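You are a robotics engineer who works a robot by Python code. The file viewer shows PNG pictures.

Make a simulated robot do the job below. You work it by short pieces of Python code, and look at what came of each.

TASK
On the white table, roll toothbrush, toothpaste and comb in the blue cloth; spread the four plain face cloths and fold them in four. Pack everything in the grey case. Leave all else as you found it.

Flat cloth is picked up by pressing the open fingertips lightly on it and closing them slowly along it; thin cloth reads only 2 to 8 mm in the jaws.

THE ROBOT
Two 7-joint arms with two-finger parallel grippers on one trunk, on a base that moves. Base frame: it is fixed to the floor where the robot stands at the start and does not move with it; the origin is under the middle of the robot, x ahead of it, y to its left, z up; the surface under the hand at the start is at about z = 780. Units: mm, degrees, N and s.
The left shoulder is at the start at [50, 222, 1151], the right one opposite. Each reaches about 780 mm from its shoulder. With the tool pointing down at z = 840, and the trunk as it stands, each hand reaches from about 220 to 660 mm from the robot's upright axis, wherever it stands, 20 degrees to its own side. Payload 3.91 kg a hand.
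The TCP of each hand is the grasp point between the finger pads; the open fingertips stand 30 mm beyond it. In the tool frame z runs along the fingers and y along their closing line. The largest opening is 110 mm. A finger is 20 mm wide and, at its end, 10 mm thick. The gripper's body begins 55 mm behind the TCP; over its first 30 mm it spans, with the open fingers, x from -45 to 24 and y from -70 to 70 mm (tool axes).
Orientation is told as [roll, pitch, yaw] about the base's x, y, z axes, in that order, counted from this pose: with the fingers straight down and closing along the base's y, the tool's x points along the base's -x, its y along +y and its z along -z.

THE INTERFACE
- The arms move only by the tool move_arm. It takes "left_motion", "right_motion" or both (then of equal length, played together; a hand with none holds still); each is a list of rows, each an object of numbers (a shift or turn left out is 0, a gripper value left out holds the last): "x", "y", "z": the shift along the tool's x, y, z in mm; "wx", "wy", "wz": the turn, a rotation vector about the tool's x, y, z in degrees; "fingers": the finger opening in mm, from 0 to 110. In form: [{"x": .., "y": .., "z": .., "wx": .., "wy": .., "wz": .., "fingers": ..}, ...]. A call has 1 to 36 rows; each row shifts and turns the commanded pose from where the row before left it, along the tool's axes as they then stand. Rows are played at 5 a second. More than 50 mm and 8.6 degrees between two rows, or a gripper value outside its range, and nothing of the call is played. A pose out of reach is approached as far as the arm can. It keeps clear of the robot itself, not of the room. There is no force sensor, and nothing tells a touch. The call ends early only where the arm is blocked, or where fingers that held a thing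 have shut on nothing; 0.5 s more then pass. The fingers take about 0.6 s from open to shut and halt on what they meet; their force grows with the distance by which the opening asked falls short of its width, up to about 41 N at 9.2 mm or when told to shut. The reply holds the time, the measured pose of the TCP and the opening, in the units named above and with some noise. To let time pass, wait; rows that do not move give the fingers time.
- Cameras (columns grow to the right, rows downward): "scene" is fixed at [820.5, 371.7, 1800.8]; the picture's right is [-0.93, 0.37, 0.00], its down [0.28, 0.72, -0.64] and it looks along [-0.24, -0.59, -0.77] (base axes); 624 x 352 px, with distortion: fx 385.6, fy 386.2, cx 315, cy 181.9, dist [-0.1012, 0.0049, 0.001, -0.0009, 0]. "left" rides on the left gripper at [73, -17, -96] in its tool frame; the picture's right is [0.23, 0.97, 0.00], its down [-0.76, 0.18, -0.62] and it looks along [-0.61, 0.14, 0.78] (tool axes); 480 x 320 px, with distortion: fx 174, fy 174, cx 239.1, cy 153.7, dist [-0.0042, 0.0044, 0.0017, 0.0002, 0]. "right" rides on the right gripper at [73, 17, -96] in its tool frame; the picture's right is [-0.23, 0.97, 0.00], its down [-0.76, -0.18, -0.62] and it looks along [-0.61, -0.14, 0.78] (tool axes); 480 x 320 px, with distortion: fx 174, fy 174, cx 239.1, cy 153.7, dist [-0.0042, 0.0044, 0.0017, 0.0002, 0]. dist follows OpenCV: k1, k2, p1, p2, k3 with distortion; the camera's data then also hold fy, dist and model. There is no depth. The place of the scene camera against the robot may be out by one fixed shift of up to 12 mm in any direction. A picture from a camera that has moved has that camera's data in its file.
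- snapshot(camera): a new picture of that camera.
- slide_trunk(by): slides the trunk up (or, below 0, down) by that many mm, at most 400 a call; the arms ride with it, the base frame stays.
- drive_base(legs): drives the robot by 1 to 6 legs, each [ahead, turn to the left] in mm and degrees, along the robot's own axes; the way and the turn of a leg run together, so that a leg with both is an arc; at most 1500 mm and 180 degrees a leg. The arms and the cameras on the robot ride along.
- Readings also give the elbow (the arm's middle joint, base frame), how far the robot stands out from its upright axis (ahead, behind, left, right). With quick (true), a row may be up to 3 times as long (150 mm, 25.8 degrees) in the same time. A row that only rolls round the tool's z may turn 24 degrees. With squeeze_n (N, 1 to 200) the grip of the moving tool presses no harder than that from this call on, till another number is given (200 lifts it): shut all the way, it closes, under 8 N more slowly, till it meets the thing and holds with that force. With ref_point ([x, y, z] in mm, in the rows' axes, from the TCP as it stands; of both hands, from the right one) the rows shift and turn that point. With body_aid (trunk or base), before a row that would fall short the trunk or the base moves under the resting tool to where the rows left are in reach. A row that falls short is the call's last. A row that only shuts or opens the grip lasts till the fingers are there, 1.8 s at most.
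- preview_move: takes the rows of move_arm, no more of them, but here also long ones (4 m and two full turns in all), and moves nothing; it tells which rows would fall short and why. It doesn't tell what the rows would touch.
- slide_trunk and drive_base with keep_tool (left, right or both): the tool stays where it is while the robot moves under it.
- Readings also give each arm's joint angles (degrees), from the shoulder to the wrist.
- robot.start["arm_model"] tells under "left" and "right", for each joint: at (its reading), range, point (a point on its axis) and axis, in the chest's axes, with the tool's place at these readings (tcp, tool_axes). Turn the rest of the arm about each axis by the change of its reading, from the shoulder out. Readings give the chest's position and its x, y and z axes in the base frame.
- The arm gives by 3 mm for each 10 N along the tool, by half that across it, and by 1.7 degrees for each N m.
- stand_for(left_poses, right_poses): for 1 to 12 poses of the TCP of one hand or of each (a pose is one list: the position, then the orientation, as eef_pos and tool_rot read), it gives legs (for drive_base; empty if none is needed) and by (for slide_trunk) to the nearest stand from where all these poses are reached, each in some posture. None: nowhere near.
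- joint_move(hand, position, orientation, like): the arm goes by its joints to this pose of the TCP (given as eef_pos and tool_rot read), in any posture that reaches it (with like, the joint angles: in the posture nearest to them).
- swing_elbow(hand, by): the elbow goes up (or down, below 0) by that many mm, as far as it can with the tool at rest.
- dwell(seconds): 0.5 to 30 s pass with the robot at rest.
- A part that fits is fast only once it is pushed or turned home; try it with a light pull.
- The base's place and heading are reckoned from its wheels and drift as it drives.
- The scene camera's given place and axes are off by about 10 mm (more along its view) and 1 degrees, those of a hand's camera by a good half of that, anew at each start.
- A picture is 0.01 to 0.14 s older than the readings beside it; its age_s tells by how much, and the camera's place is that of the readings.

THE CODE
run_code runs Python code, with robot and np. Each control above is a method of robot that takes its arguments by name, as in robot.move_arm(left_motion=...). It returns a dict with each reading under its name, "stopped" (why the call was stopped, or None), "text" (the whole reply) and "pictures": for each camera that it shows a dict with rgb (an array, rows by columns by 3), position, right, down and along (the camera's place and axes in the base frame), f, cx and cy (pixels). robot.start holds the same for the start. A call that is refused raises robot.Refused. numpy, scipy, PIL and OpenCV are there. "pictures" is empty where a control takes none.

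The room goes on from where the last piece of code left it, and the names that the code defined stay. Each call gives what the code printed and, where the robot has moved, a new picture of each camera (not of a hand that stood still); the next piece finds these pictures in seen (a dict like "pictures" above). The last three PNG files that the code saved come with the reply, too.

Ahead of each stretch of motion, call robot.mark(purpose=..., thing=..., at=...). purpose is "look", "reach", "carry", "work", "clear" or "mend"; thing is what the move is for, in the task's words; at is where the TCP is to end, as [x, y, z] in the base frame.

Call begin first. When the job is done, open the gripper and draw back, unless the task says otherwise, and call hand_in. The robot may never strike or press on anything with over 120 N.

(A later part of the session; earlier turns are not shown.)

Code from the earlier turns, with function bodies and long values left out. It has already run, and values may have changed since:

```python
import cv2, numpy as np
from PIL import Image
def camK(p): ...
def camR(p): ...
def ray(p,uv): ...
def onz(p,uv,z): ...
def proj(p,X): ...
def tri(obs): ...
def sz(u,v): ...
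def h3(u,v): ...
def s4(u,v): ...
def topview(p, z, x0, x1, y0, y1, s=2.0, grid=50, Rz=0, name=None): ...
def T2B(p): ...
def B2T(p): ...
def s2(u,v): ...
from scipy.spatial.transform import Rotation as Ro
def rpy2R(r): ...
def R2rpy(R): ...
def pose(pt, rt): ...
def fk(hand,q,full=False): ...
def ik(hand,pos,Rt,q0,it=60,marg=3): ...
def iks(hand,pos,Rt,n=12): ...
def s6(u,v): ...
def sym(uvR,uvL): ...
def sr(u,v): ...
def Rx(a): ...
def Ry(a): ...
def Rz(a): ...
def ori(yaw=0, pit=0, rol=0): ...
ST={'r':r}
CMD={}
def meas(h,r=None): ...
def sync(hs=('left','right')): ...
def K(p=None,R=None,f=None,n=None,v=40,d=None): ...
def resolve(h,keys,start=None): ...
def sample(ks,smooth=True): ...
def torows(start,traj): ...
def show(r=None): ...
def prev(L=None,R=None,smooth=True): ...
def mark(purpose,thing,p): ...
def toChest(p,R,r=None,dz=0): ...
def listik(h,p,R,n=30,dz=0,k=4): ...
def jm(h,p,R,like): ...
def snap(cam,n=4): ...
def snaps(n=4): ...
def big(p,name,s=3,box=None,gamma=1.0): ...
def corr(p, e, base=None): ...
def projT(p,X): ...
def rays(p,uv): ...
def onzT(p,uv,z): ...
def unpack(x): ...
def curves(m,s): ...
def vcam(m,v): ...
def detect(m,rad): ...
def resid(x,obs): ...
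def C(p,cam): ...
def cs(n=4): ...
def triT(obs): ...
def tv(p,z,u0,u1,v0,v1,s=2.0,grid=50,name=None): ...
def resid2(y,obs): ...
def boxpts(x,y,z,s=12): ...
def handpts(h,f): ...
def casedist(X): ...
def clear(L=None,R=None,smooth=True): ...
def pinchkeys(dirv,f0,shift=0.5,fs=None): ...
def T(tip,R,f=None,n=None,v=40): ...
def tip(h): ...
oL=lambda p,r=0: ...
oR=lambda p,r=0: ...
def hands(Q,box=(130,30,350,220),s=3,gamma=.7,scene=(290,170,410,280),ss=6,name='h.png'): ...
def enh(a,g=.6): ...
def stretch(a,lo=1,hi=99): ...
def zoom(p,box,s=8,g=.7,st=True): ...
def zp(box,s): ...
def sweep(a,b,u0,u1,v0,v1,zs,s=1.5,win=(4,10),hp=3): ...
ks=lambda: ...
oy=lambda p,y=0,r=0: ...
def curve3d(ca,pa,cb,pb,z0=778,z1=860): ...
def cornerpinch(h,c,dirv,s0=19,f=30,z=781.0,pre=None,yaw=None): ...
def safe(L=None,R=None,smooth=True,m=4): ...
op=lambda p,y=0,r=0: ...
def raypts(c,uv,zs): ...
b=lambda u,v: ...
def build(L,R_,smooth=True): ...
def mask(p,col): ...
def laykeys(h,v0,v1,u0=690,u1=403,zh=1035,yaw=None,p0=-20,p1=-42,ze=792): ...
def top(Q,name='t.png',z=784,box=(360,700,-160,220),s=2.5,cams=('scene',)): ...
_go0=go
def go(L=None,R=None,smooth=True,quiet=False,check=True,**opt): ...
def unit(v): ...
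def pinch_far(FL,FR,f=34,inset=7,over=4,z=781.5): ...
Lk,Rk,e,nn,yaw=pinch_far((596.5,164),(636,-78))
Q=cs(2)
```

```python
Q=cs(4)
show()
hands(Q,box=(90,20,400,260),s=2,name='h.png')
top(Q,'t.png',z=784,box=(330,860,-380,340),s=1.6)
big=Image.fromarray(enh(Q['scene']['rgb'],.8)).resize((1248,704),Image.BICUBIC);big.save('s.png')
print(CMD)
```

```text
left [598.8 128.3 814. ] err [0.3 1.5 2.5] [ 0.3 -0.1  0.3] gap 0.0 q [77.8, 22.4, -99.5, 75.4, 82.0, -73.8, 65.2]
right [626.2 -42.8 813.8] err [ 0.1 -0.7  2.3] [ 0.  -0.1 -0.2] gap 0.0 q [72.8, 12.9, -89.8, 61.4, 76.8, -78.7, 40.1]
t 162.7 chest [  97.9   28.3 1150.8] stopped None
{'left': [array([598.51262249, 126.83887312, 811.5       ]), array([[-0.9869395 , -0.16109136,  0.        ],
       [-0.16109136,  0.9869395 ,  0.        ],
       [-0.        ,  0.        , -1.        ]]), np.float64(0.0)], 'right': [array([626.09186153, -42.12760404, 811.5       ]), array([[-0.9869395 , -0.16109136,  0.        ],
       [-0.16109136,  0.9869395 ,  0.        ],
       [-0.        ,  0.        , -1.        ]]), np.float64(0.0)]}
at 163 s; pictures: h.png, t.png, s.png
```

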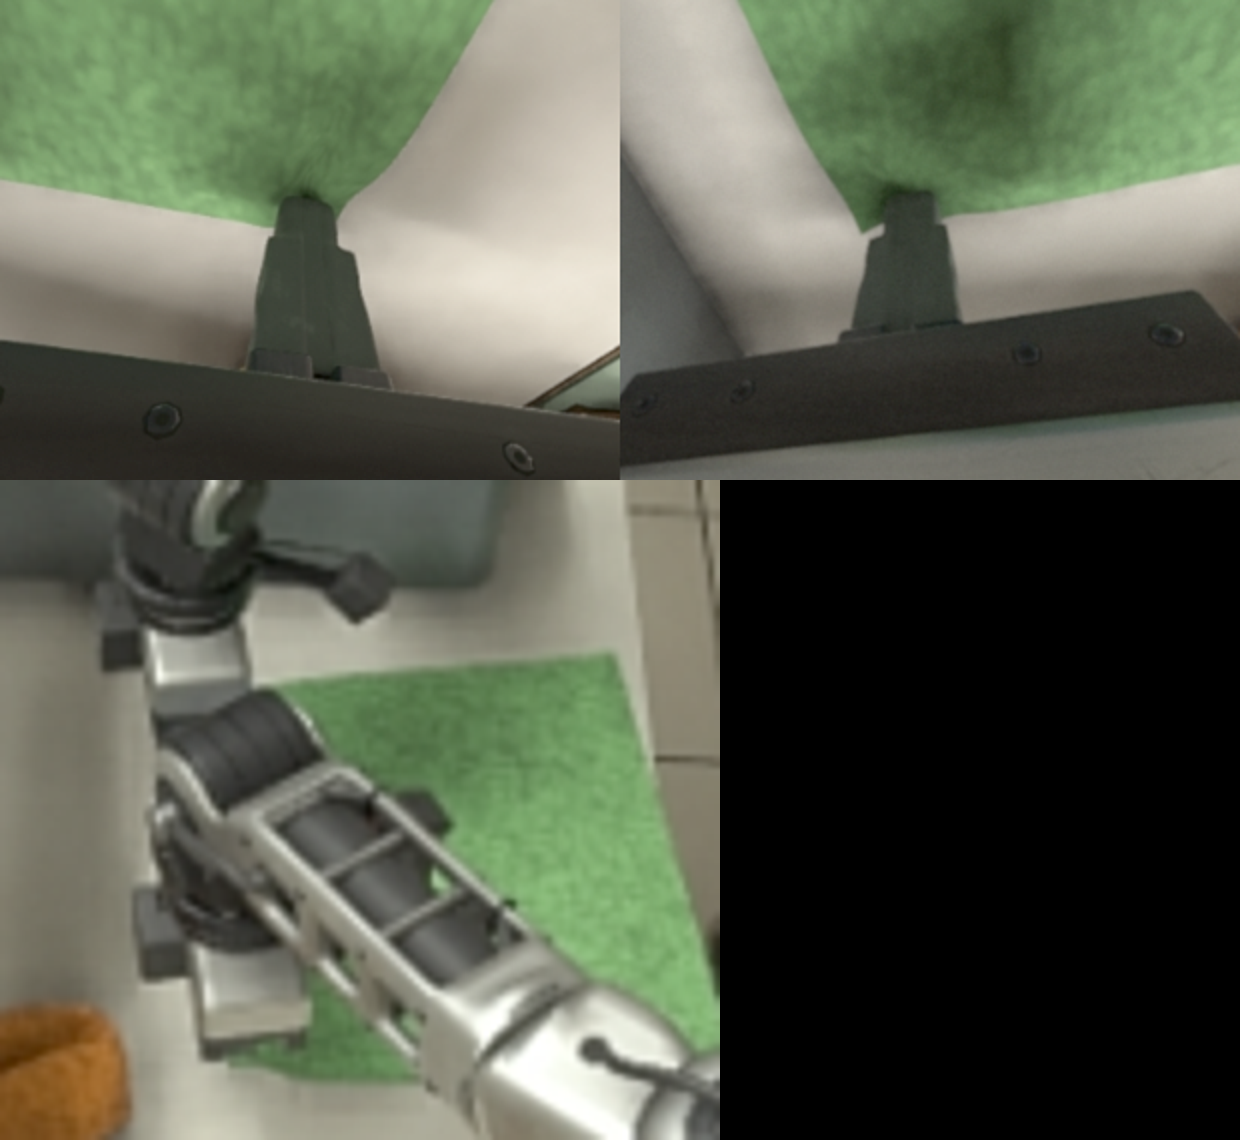

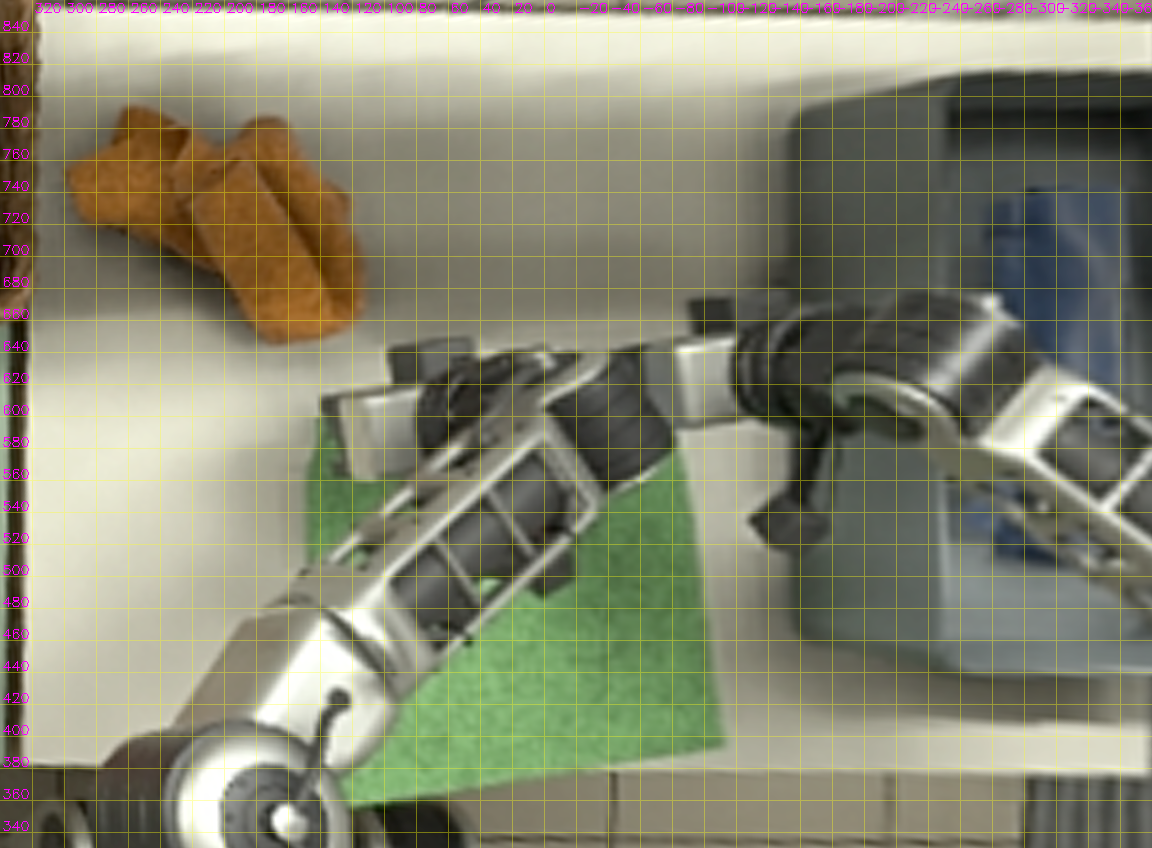

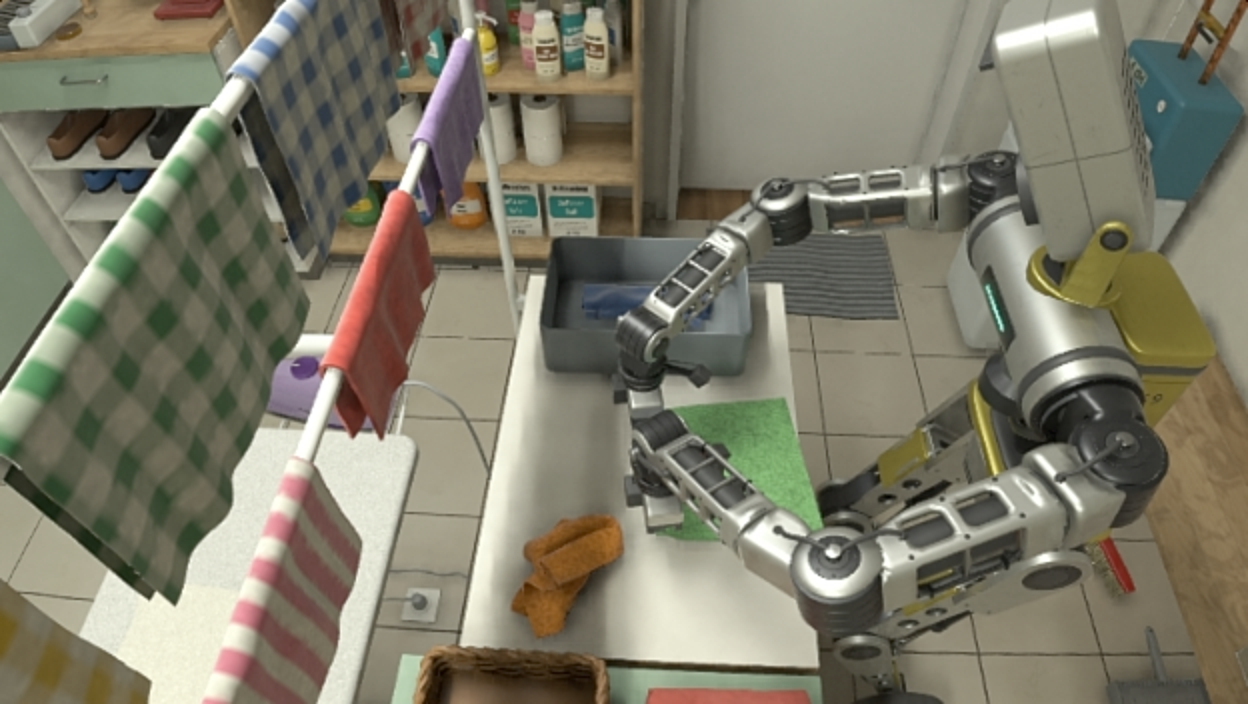

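```python
def Rax(a,deg): return Ro.from_rotvec(unit(np.array(a,float))*np.radians(deg)).as_matrix()
def yawfor(d,near):
    y=np.degrees(np.arctan2(-d[0],d[1]))
    return min([y+k*180 for k in(-2,-1,0,1,2)],key=lambda w:abs(w-near))
def epose(edge,d,f,f0,yaw,out=4,th=3.8,press=1.5,dh=None,lean=0):
    # edge pinch: inner finger stays on the cloth, outer finger skims the table
    d=unit(np.array([d[0],d[1],0.]));a=np.cross([0,0,1],d);dh=th-.5 if dh is None else dh
    t=np.degrees(np.arcsin(min(dh/(max(f,12)+10),.3)))
    R=Rax(a,t)@Rax(d,lean)@ori(yaw);yo=Rax(a,t)@d
    P=np.array([edge[0],edge[1],780+th-press+10*abs(np.sin(np.radians(lean)))])-d*(f0-out)
    return P+yo*f/2,R
def ekeys(edge,d,f0,yaw,fe=6,**k):
    p,R=epose(edge,d,f0,f0,yaw,**k)
    hov=T(p+[0,0,24],R,f0);down=T(p,R,f0,n=3);cl=[]
    for f in list(np.arange(f0-5,12.9,-5))+[0]:
        p,R=epose(edge,d,max(f,fe),f0,yaw,**k);cl.append(T(p,R,float(f),n=1))
    return hov,down,cl+[K(n=2)]
FL=np.array([596,160.]);FR=np.array([635,-76.]);e=unit(FL-FR);n=np.array([e[1],-e[0]])
dL=unit(n+e);dR=unit(n-e);yL=yawfor(dL,-40);yR=yawfor(dR,50);print(dL,dR,yL,yR)
hL,_,_=ekeys(FL,dL,44,yL);hR,_,_=ekeys(FR,dR,44,yR)
hL['n']=hR['n']=6
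Lk=[K(d=[0,0,14],f=16,n=2),hL];Rk=[K(d=[0,0,14],f=16,n=2),hR]
safe(Lk,Rk);prev(Lk,Rk)
mark('mend','green face cloth',hL['p'])
go(Lk,Rk)
Q=cs(4)
top(Q,'t.png',z=784,box=(520,700,-140,220),s=2.2,cams=('left','right'))
hands(Q,box=(90,20,400,260),s=2,name='h.png')
```

```text
[0.58235618 0.81293375] [ 0.81293375 -0.58235618] -35.616434827613425 54.38356517238657
clear {'left case': 218.3, 'left tip-table': 9.9, 'left body-table': 94.9, 'right case': 30.2, 'right tip-table': 9.9, 'right body-table': 94.9, 'hands': 53.5}
rows 8 max step 8.4
every row is in reach
left [586.7 148.8 835.6] err [0.2 2.  0.7] [0.2 0.1 0.4] gap 43.9 q [79.7, 28.7, -98.3, 81.5, 86.2, -74.7, 18.7]
right [622.  -66.6 834.9] err [ 0.1 -0.1  0. ] [ 0.4 -0.   0.3] gap 43.9 q [75.2, 18.1, -89.6, 65.2, 82.7, -80.6, -7.9]
t 164.8 chest [  98.6   28.4 1150.4] stopped None
at 165 s; pictures: scene, right, left, t.png, h.png
```

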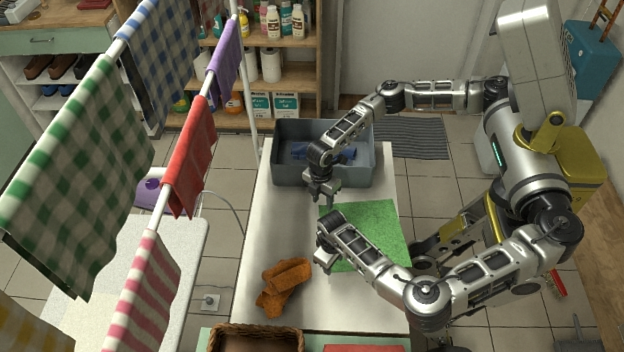

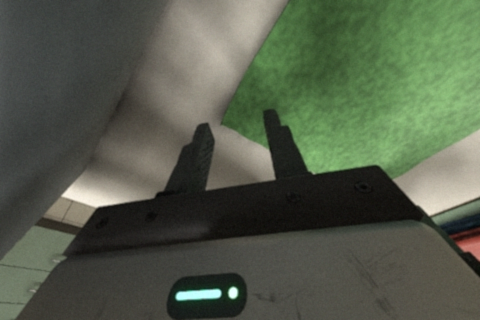

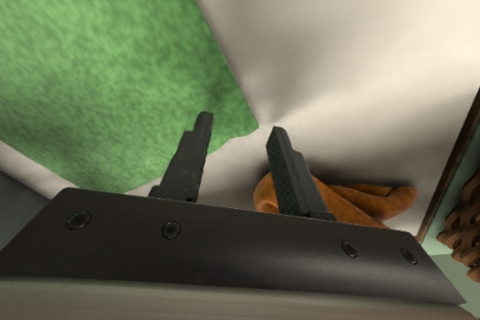

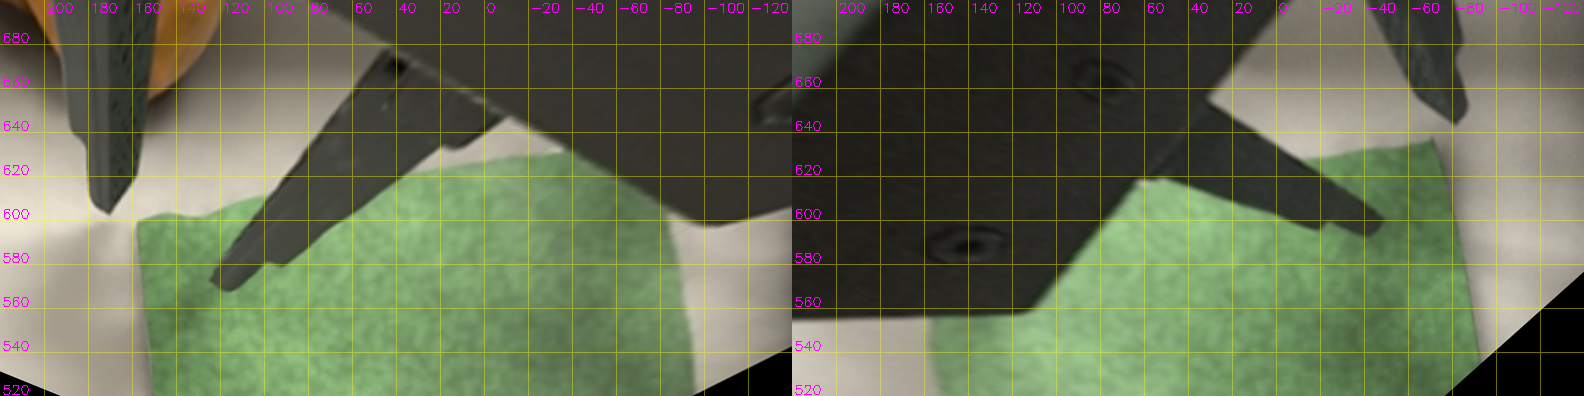

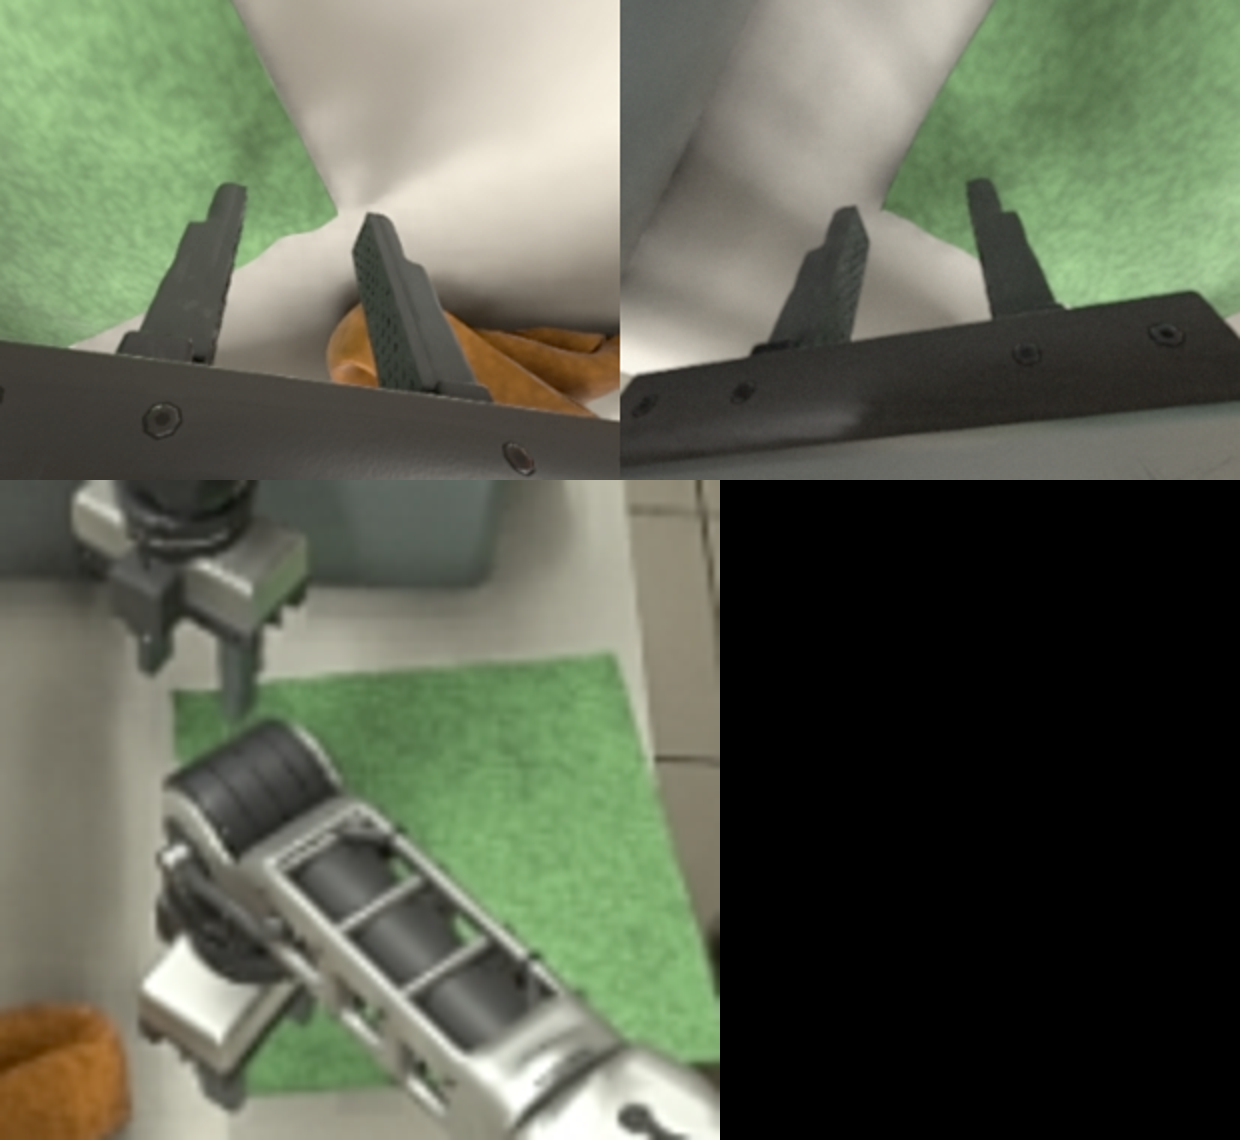

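```python
sync()
FL=np.array([599,158.5]);FR=np.array([637,-71.5])
hL,dnL,cL=ekeys(FL,dL,44,yL);hR,dnR,cR=ekeys(FR,dR,44,yR)
safe([dnL],[dnR])
mark('reach','green face cloth',dnL['p'])
go([dnL],[dnR])
mark('work','green face cloth',cL[-2]['p'])
go(cL,cR,smooth=False)
Q=cs(4)
hands(Q,box=(150,50,330,200),s=4,name='h.png')
```

```text
clear {'left case': 238.0, 'left tip-table': -1.0, 'left body-table': 82.3, 'right case': 11.3, 'right tip-table': -1.0, 'right body-table': 82.3, 'hands': 94.7}
left [588.9 144.7 812.2] err [-0.6 -0.6  1.3] [ 0.1 -0.3 -0.3] gap 43.9 q [77.1, 26.9, -98.8, 78.4, 84.4, -72.4, 17.3]
right [623.8 -62.6 812.1] err [-0.  -0.5  1.2] [-0.1  0.1 -0.3] gap 43.9 q [73.0, 15.7, -90.1, 61.0, 81.3, -78.7, -8.7]
t 165.8 chest [  97.8   28.2 1150.6] stopped None
left [580.2 131.6 812.9] err [ 0.1 -0.5  1.4] [ 0.1 -0.4 -0.1] gap 2.9 q [76.3, 26.9, -97.9, 78.1, 88.8, -71.2, 15.6]
right [610.  -52.5 813. ] err [-0.5  0.   1.5] [-0.3 -0.1 -0.2] gap 4.3 q [72.6, 15.7, -89.7, 61.1, 85.8, -79.6, -9.6]
t 167.8 chest [  98.    28.4 1151.4] stopped None
at 168 s; pictures: scene, right, left, h.png
```

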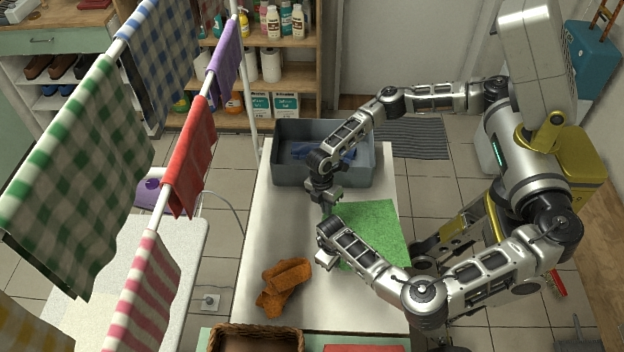

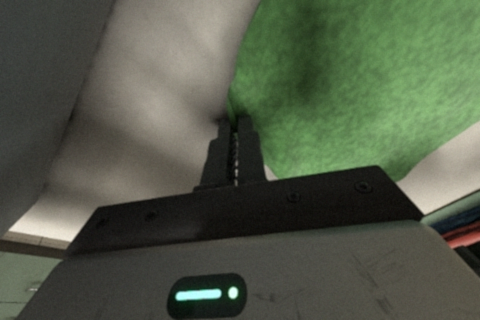

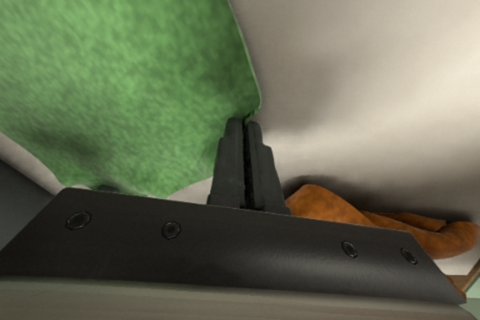

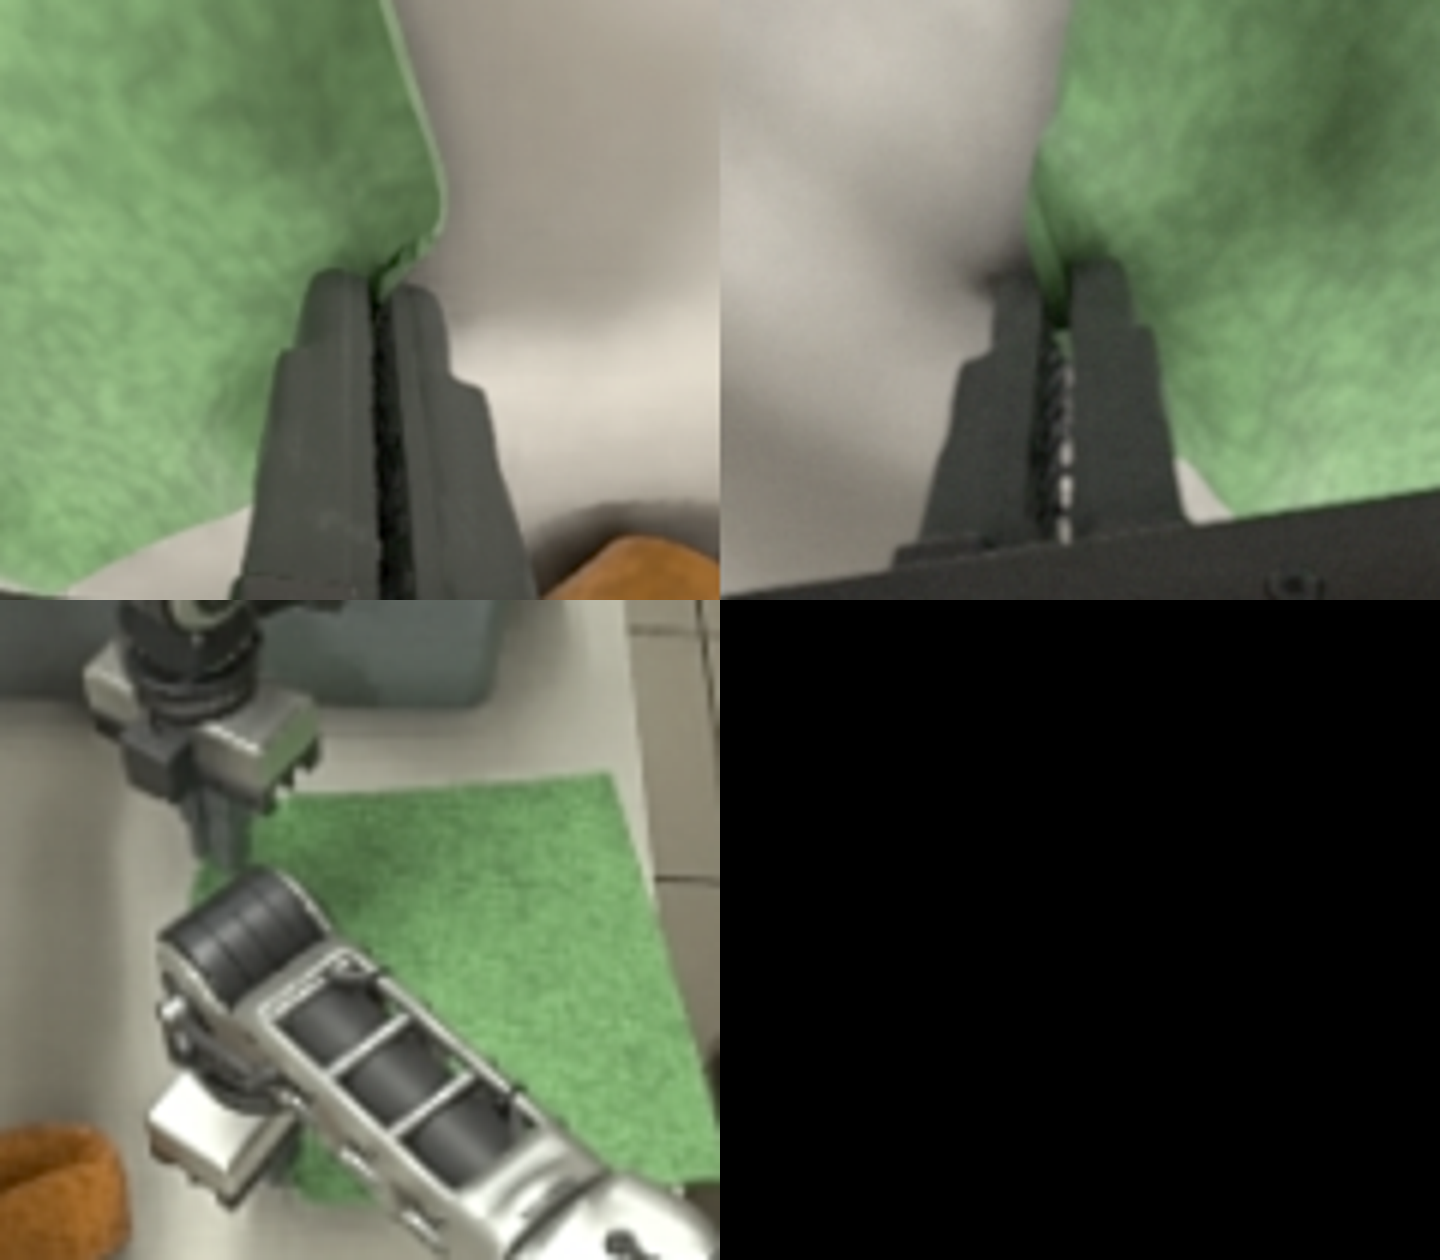

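```python
print(tip('left'),tip('right'),np.linalg.norm(tip('left')-tip('right')))
e3=np.array([*e,0]);n3=np.array([*n,0])
tL=tip('left')+n3*46+e3*2+[0,0,32];tR=tip('right')+n3*40-e3*1+[0,0,32]
RL=Rax(e3,-8)@ori(yL-4);RR=Rax(e3,-8)@ori(yR+4)
Lk=[K(d=[2,0,10],n=1),T(tL,RL,n=4)];Rk=[K(d=[2,0,10],n=1),T(tR,RR,n=4)]
safe(Lk,Rk)
mark('work','green face cloth',Lk[-1]['p'])
go(Lk,Rk)
Q=cs(4)
top(Q,'t.png',z=784,box=(340,700,-140,220),s=1.5,cams=('scene','left','right'))
hands(Q,box=(90,0,400,240),s=2,name='h.png')
```

```text
[577.43305509 128.39385863 781.85      ] [606.89385863 -49.93305509 781.85      ] 180.74409285809256
clear {'left case': 227.0, 'left tip-table': 10.1, 'left body-table': 87.3, 'right case': 21.5, 'right tip-table': 10.0, 'right body-table': 87.3, 'hands': 64.0}
left [618.  136.4 843.6] err [-0.4 -0.8  0. ] [ 0.1 -0.1  0. ] gap 2.9 q [81.8, 24.9, -100.6, 80.7, 76.8, -72.1, 20.3]
right [642.6 -44.8 843.2] err [ 0.2  0.3 -0.4] [-0.4 -0.  -0.2] gap 2.9 q [76.8, 16.4, -92.0, 68.5, 74.2, -74.7, -4.2]
t 169.3 chest [  98.5   28.3 1151.3] stopped None
at 169 s; pictures: scene, right, left, t.png, h.png
```

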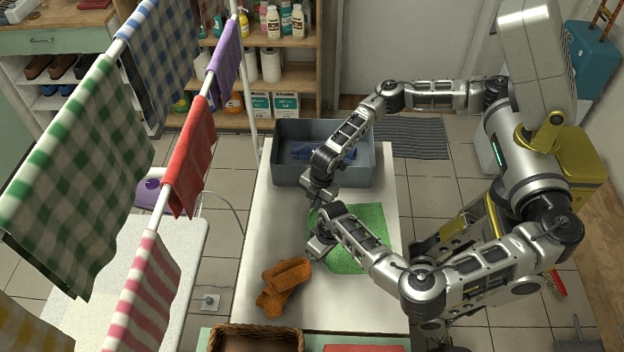

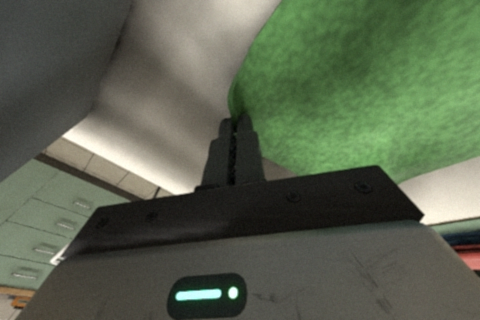

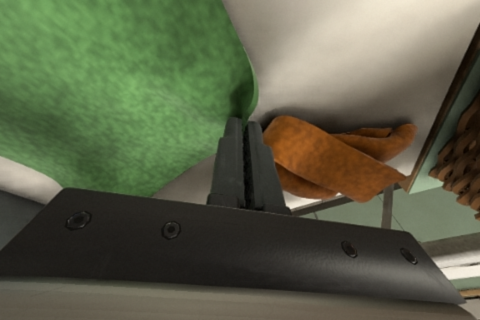

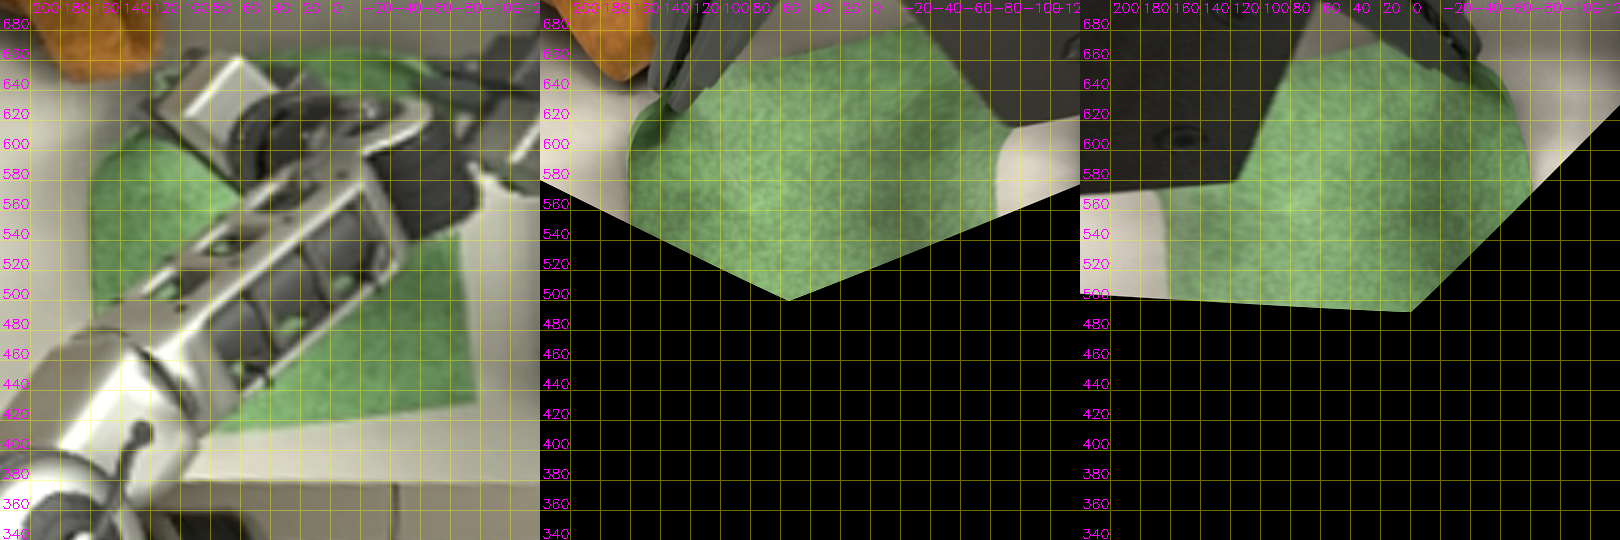

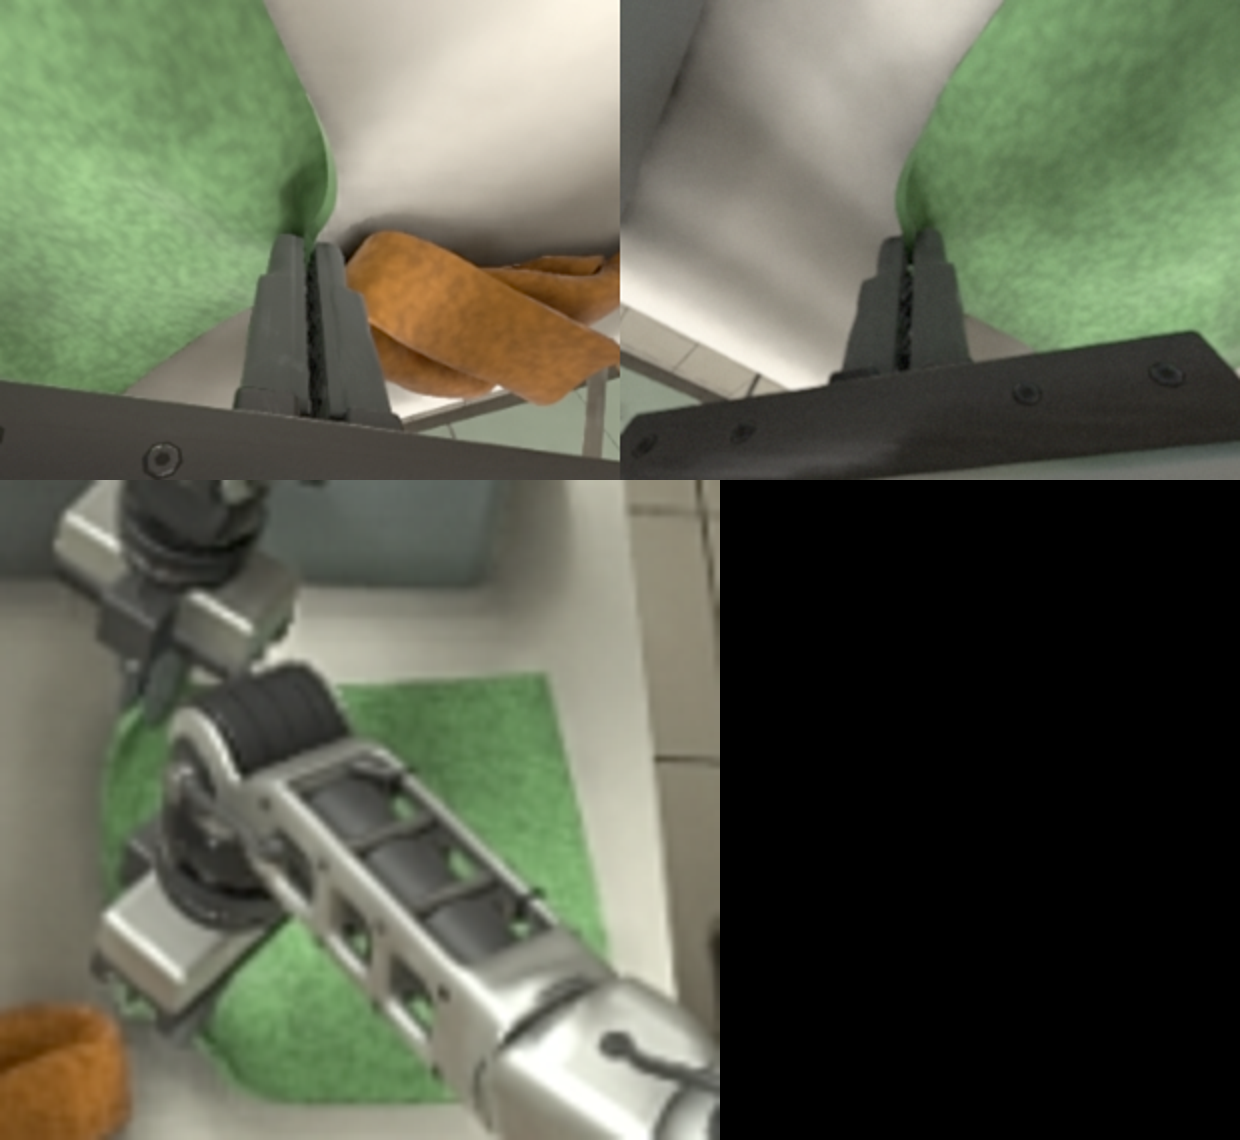

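```python
def foldkeys(h,N,e,ins=16,s_end=18,z_end=808,p_end=-35,y_end=None,half=123,H=100):
    # from the present tip to above the near corner N, on an arc
    e3=np.array([e[0],e[1],0]);n3=np.array([e[1],-e[0],0]);sg=1 if h=='left' else -1
    yw=np.degrees(np.arctan2(-e[0],e[1]));t0=tip(h);N3=np.array([N[0],N[1],780.])
    s0=(t0-N3)@n3;w0=(t0-N3)@e3;w1=-sg*ins
    R1=Rax(e3,p_end)@ori(yw-sg*90 if y_end is None else y_end);R0_=CMD[h][1]
    rv=Ro.from_matrix(R1@R0_.T).as_rotvec();ks=[]
    z0=t0[2]-780;z1=z_end-780
    for a,zz,c,nn in ((.14,.62,.35,2),(.38,1.,.8,2),(.62,.96,1,2),(.85,.55,1,2),(1,0,1,3)):
        z=780+z0+(z1-z0)*a+zz*(H-(z0+z1)/2)
        p=N3+n3*(s0+(s_end-s0)*a)+e3*(w0+(w1-w0)*c);p[2]=z
        ks.append(T(p,Ro.from_rotvec(rv*min(1,a*1.05)).as_matrix()@R0_,n=nn))
    return ks
NR=np.array([433,-97.]);NL=np.array([403,147.]);e=unit(NL-NR)
Lk=foldkeys('left',NL,e);Rk=foldkeys('right',NR,e)
for k in Lk+Rk: print((k['p']+k['R']@[0,0,30]).round())
safe(Lk,Rk);prev(Lk,Rk)
```

```text
[594. 141. 856.]
[546. 144. 881.]
[498. 143. 877.]
[452. 137. 847.]
[423. 133. 808.]
[619. -51. 856.]
[572. -62. 881.]
[524. -70. 877.]
[479. -75. 847.]
[449. -79. 808.]
clear {'left case': 232.1, 'left tip-table': 21.4, 'left body-table': 97.6, 'right case': 55.1, 'right tip-table': 21.4, 'right body-table': 78.0, 'hands': 68.1}
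rows 11 max step 30.1
every row is in reach
at 169 s; pictures: scene
```

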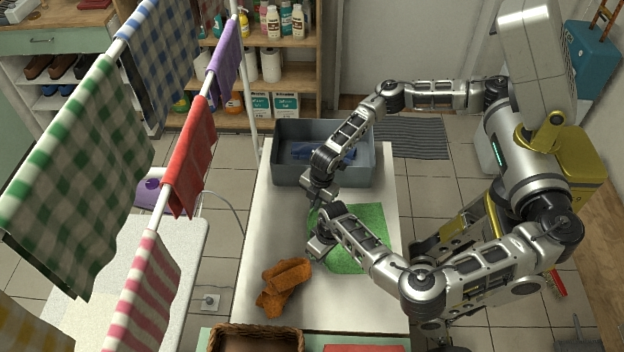

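```python
mark('work','green face cloth',Lk[-1]['p'])
go(Lk,Rk)
Q=cs(4)
top(Q,'t.png',z=784,box=(340,640,-140,220),s=1.5,cams=('scene','left','right'))
hands(Q,box=(40,0,440,260),s=2,name='h.png')
```

```text
left [405.7 131.1 831.8] err [-0.1 -0.1 -0.8] [ 0.  -0.4 -0.1] gap 2.9 q [81.2, 23.4, -126.6, 136.0, 27.0, -93.8, 43.2]
right [431.5 -79.5 832.4] err [-0.3  1.5 -0.2] [-0.1  0.3 -0.3] gap 2.9 q [73.6, 37.4, -116.4, 135.0, 19.5, -82.7, 15.0]
t 172.0 chest [  98.5   28.4 1150.7] stopped None
at 172 s; pictures: scene, right, left, t.png, h.png
```

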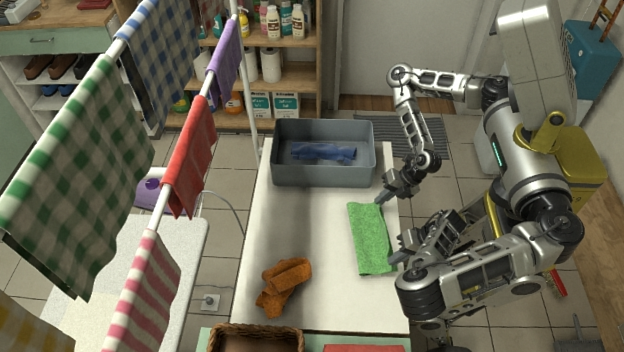

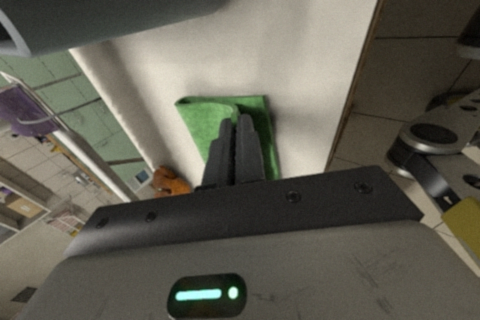

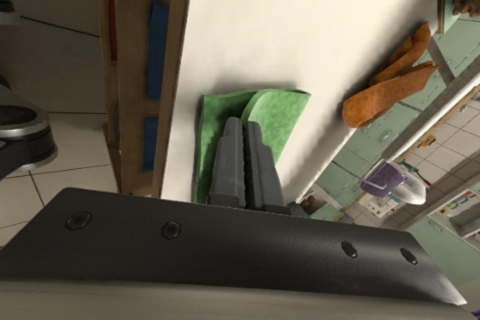

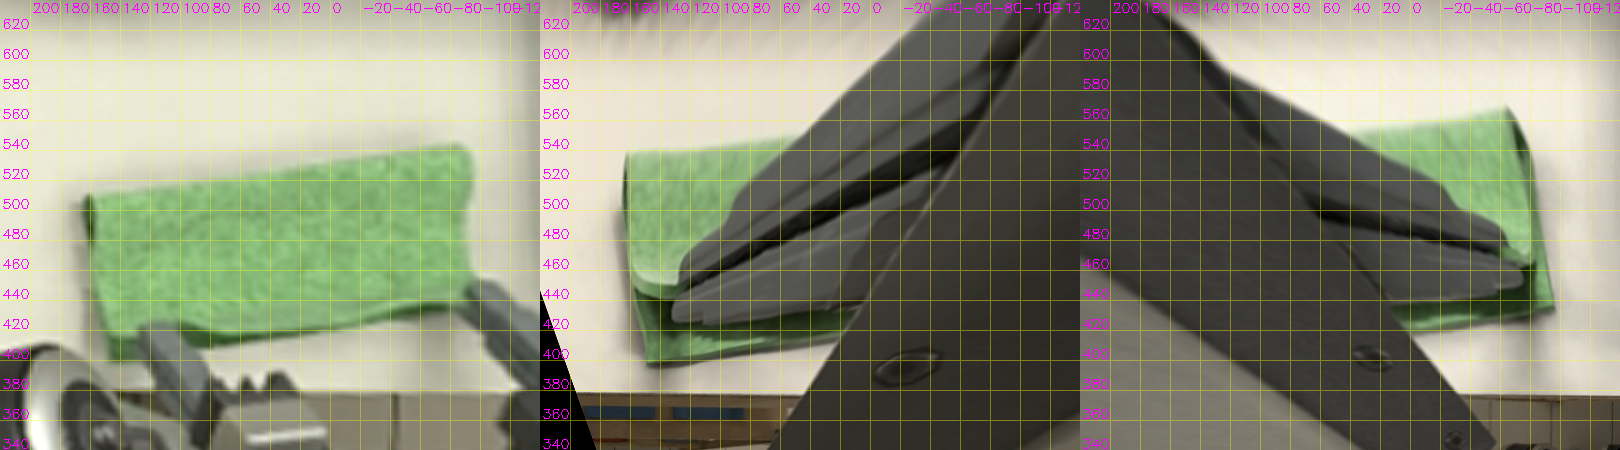

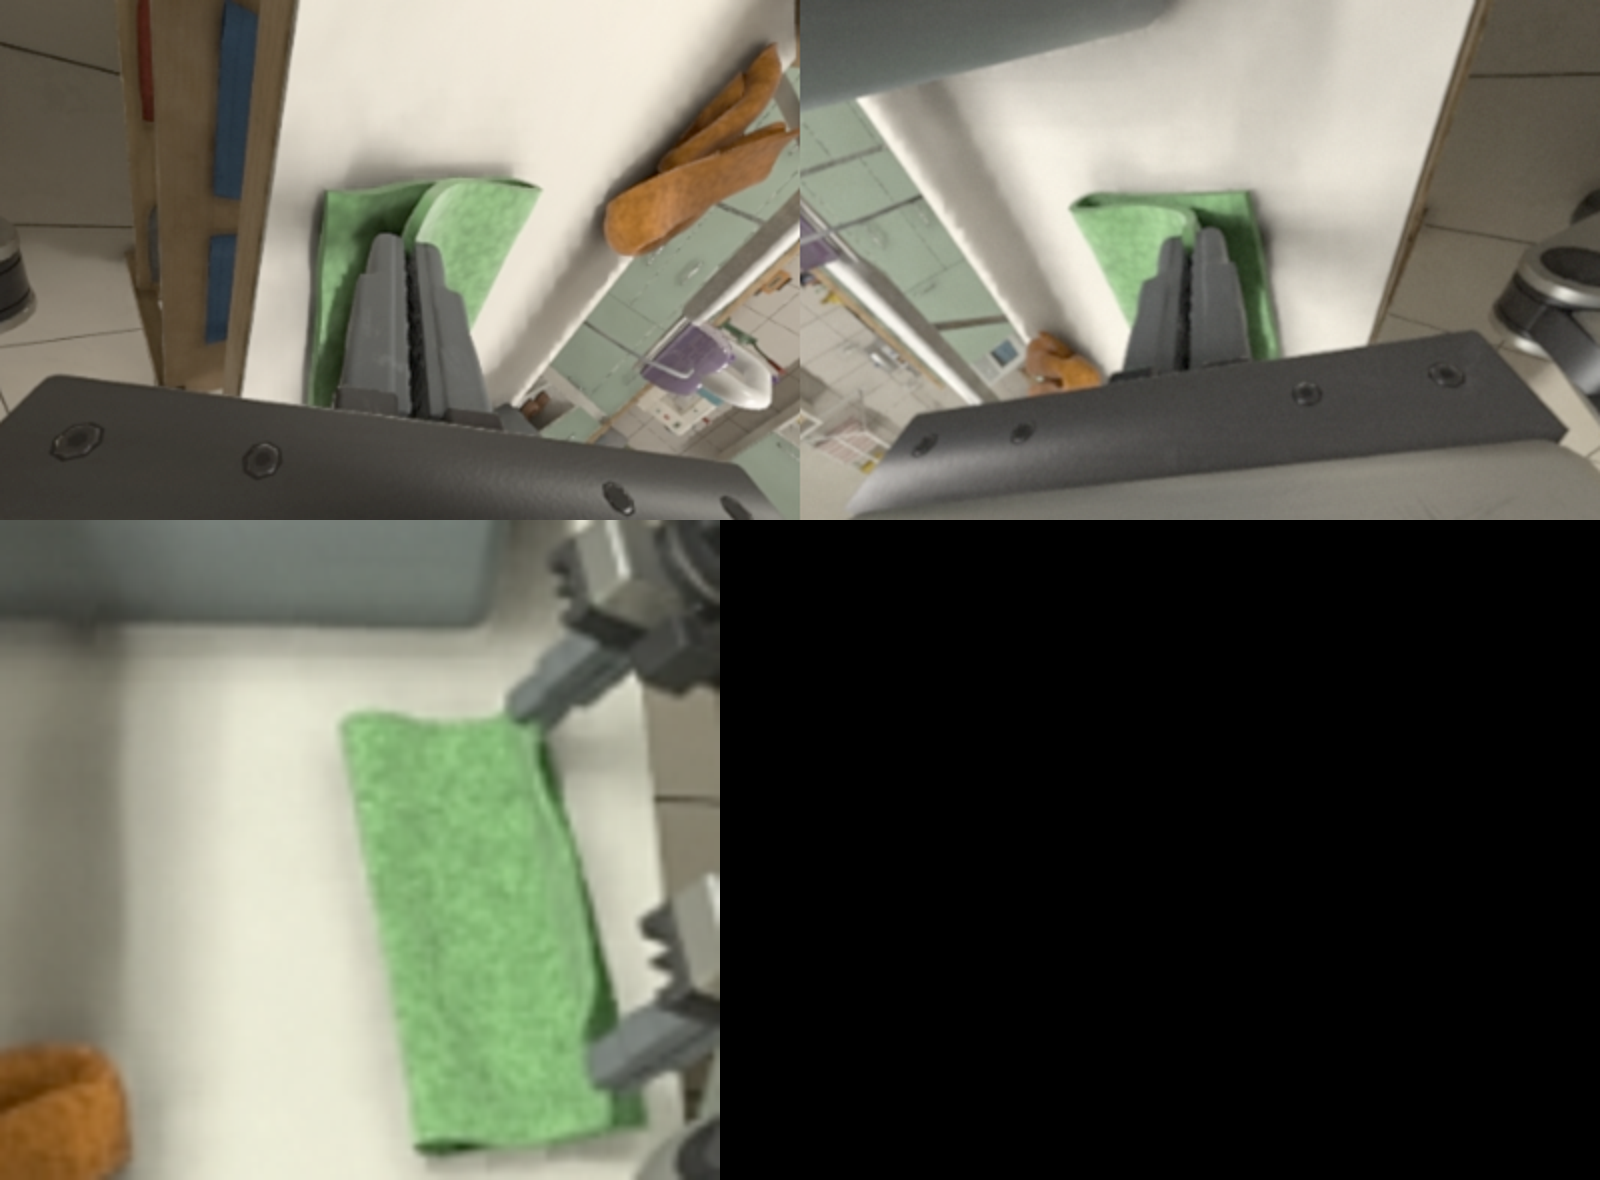

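```python
def back(h,s): return -CMD[h][1]@np.array([0,0,s])
e=unit(NL-NR);yw=7.0
hL,_,_=ekeys([455,156],e,56,yw,th=7.6,out=5)
hL['p']=hL['p']+[0,0,22]
hL['n']=7
Lk=[K(d=[0,0,-3],f=22,n=2),K(d=back('left',16)+[0,0,4],n=2),T([418,134,862],op(-20,-55),36,n=4),hL]
Rk=[K(d=[0,0,-3],f=22,n=2),K(d=back('right',16)+[0,0,4],n=2),T([440,-95,900],op(-22,70),36,n=4),T([470,-260,1000],op(-15,20),60,n=7)]
safe(Lk,Rk);prev(Lk,Rk)
mark('clear','green face cloth',hL['p'])
go(Lk,Rk)
Q=cs(4)
top(Q,'t.png',z=787,box=(370,600,-130,220),s=2.2,cams=('scene','left'))
hands(Q,box=(40,0,440,260),s=2,name='h.png')
```

```text
clear {'left case': 237.3, 'left tip-table': 13.0, 'left body-table': 94.6, 'right case': 44.2, 'right tip-table': 13.0, 'right body-table': 75.0, 'hands': 115.9}
rows 16 max step 33.1
every row is in reach
left [456.9 136.  858.3] err [-0.6 -0.3 -0.6] [ 0.1 -0.1  0. ] gap 56.9 q [72.7, 41.8, -91.7, 118.3, 72.7, -78.4, 84.9]
right [ 461.4 -258.6 1030. ] err [-0.9  1.4  1. ] [ 0.   0.1 -0.1] gap 59.8 q [88.0, 75.8, -73.5, 130.8, 87.0, -92.7, 34.0]
t 176.1 chest [  98.5   28.3 1151.3] stopped None
at 176 s; pictures: scene, right, left, t.png, h.png
```

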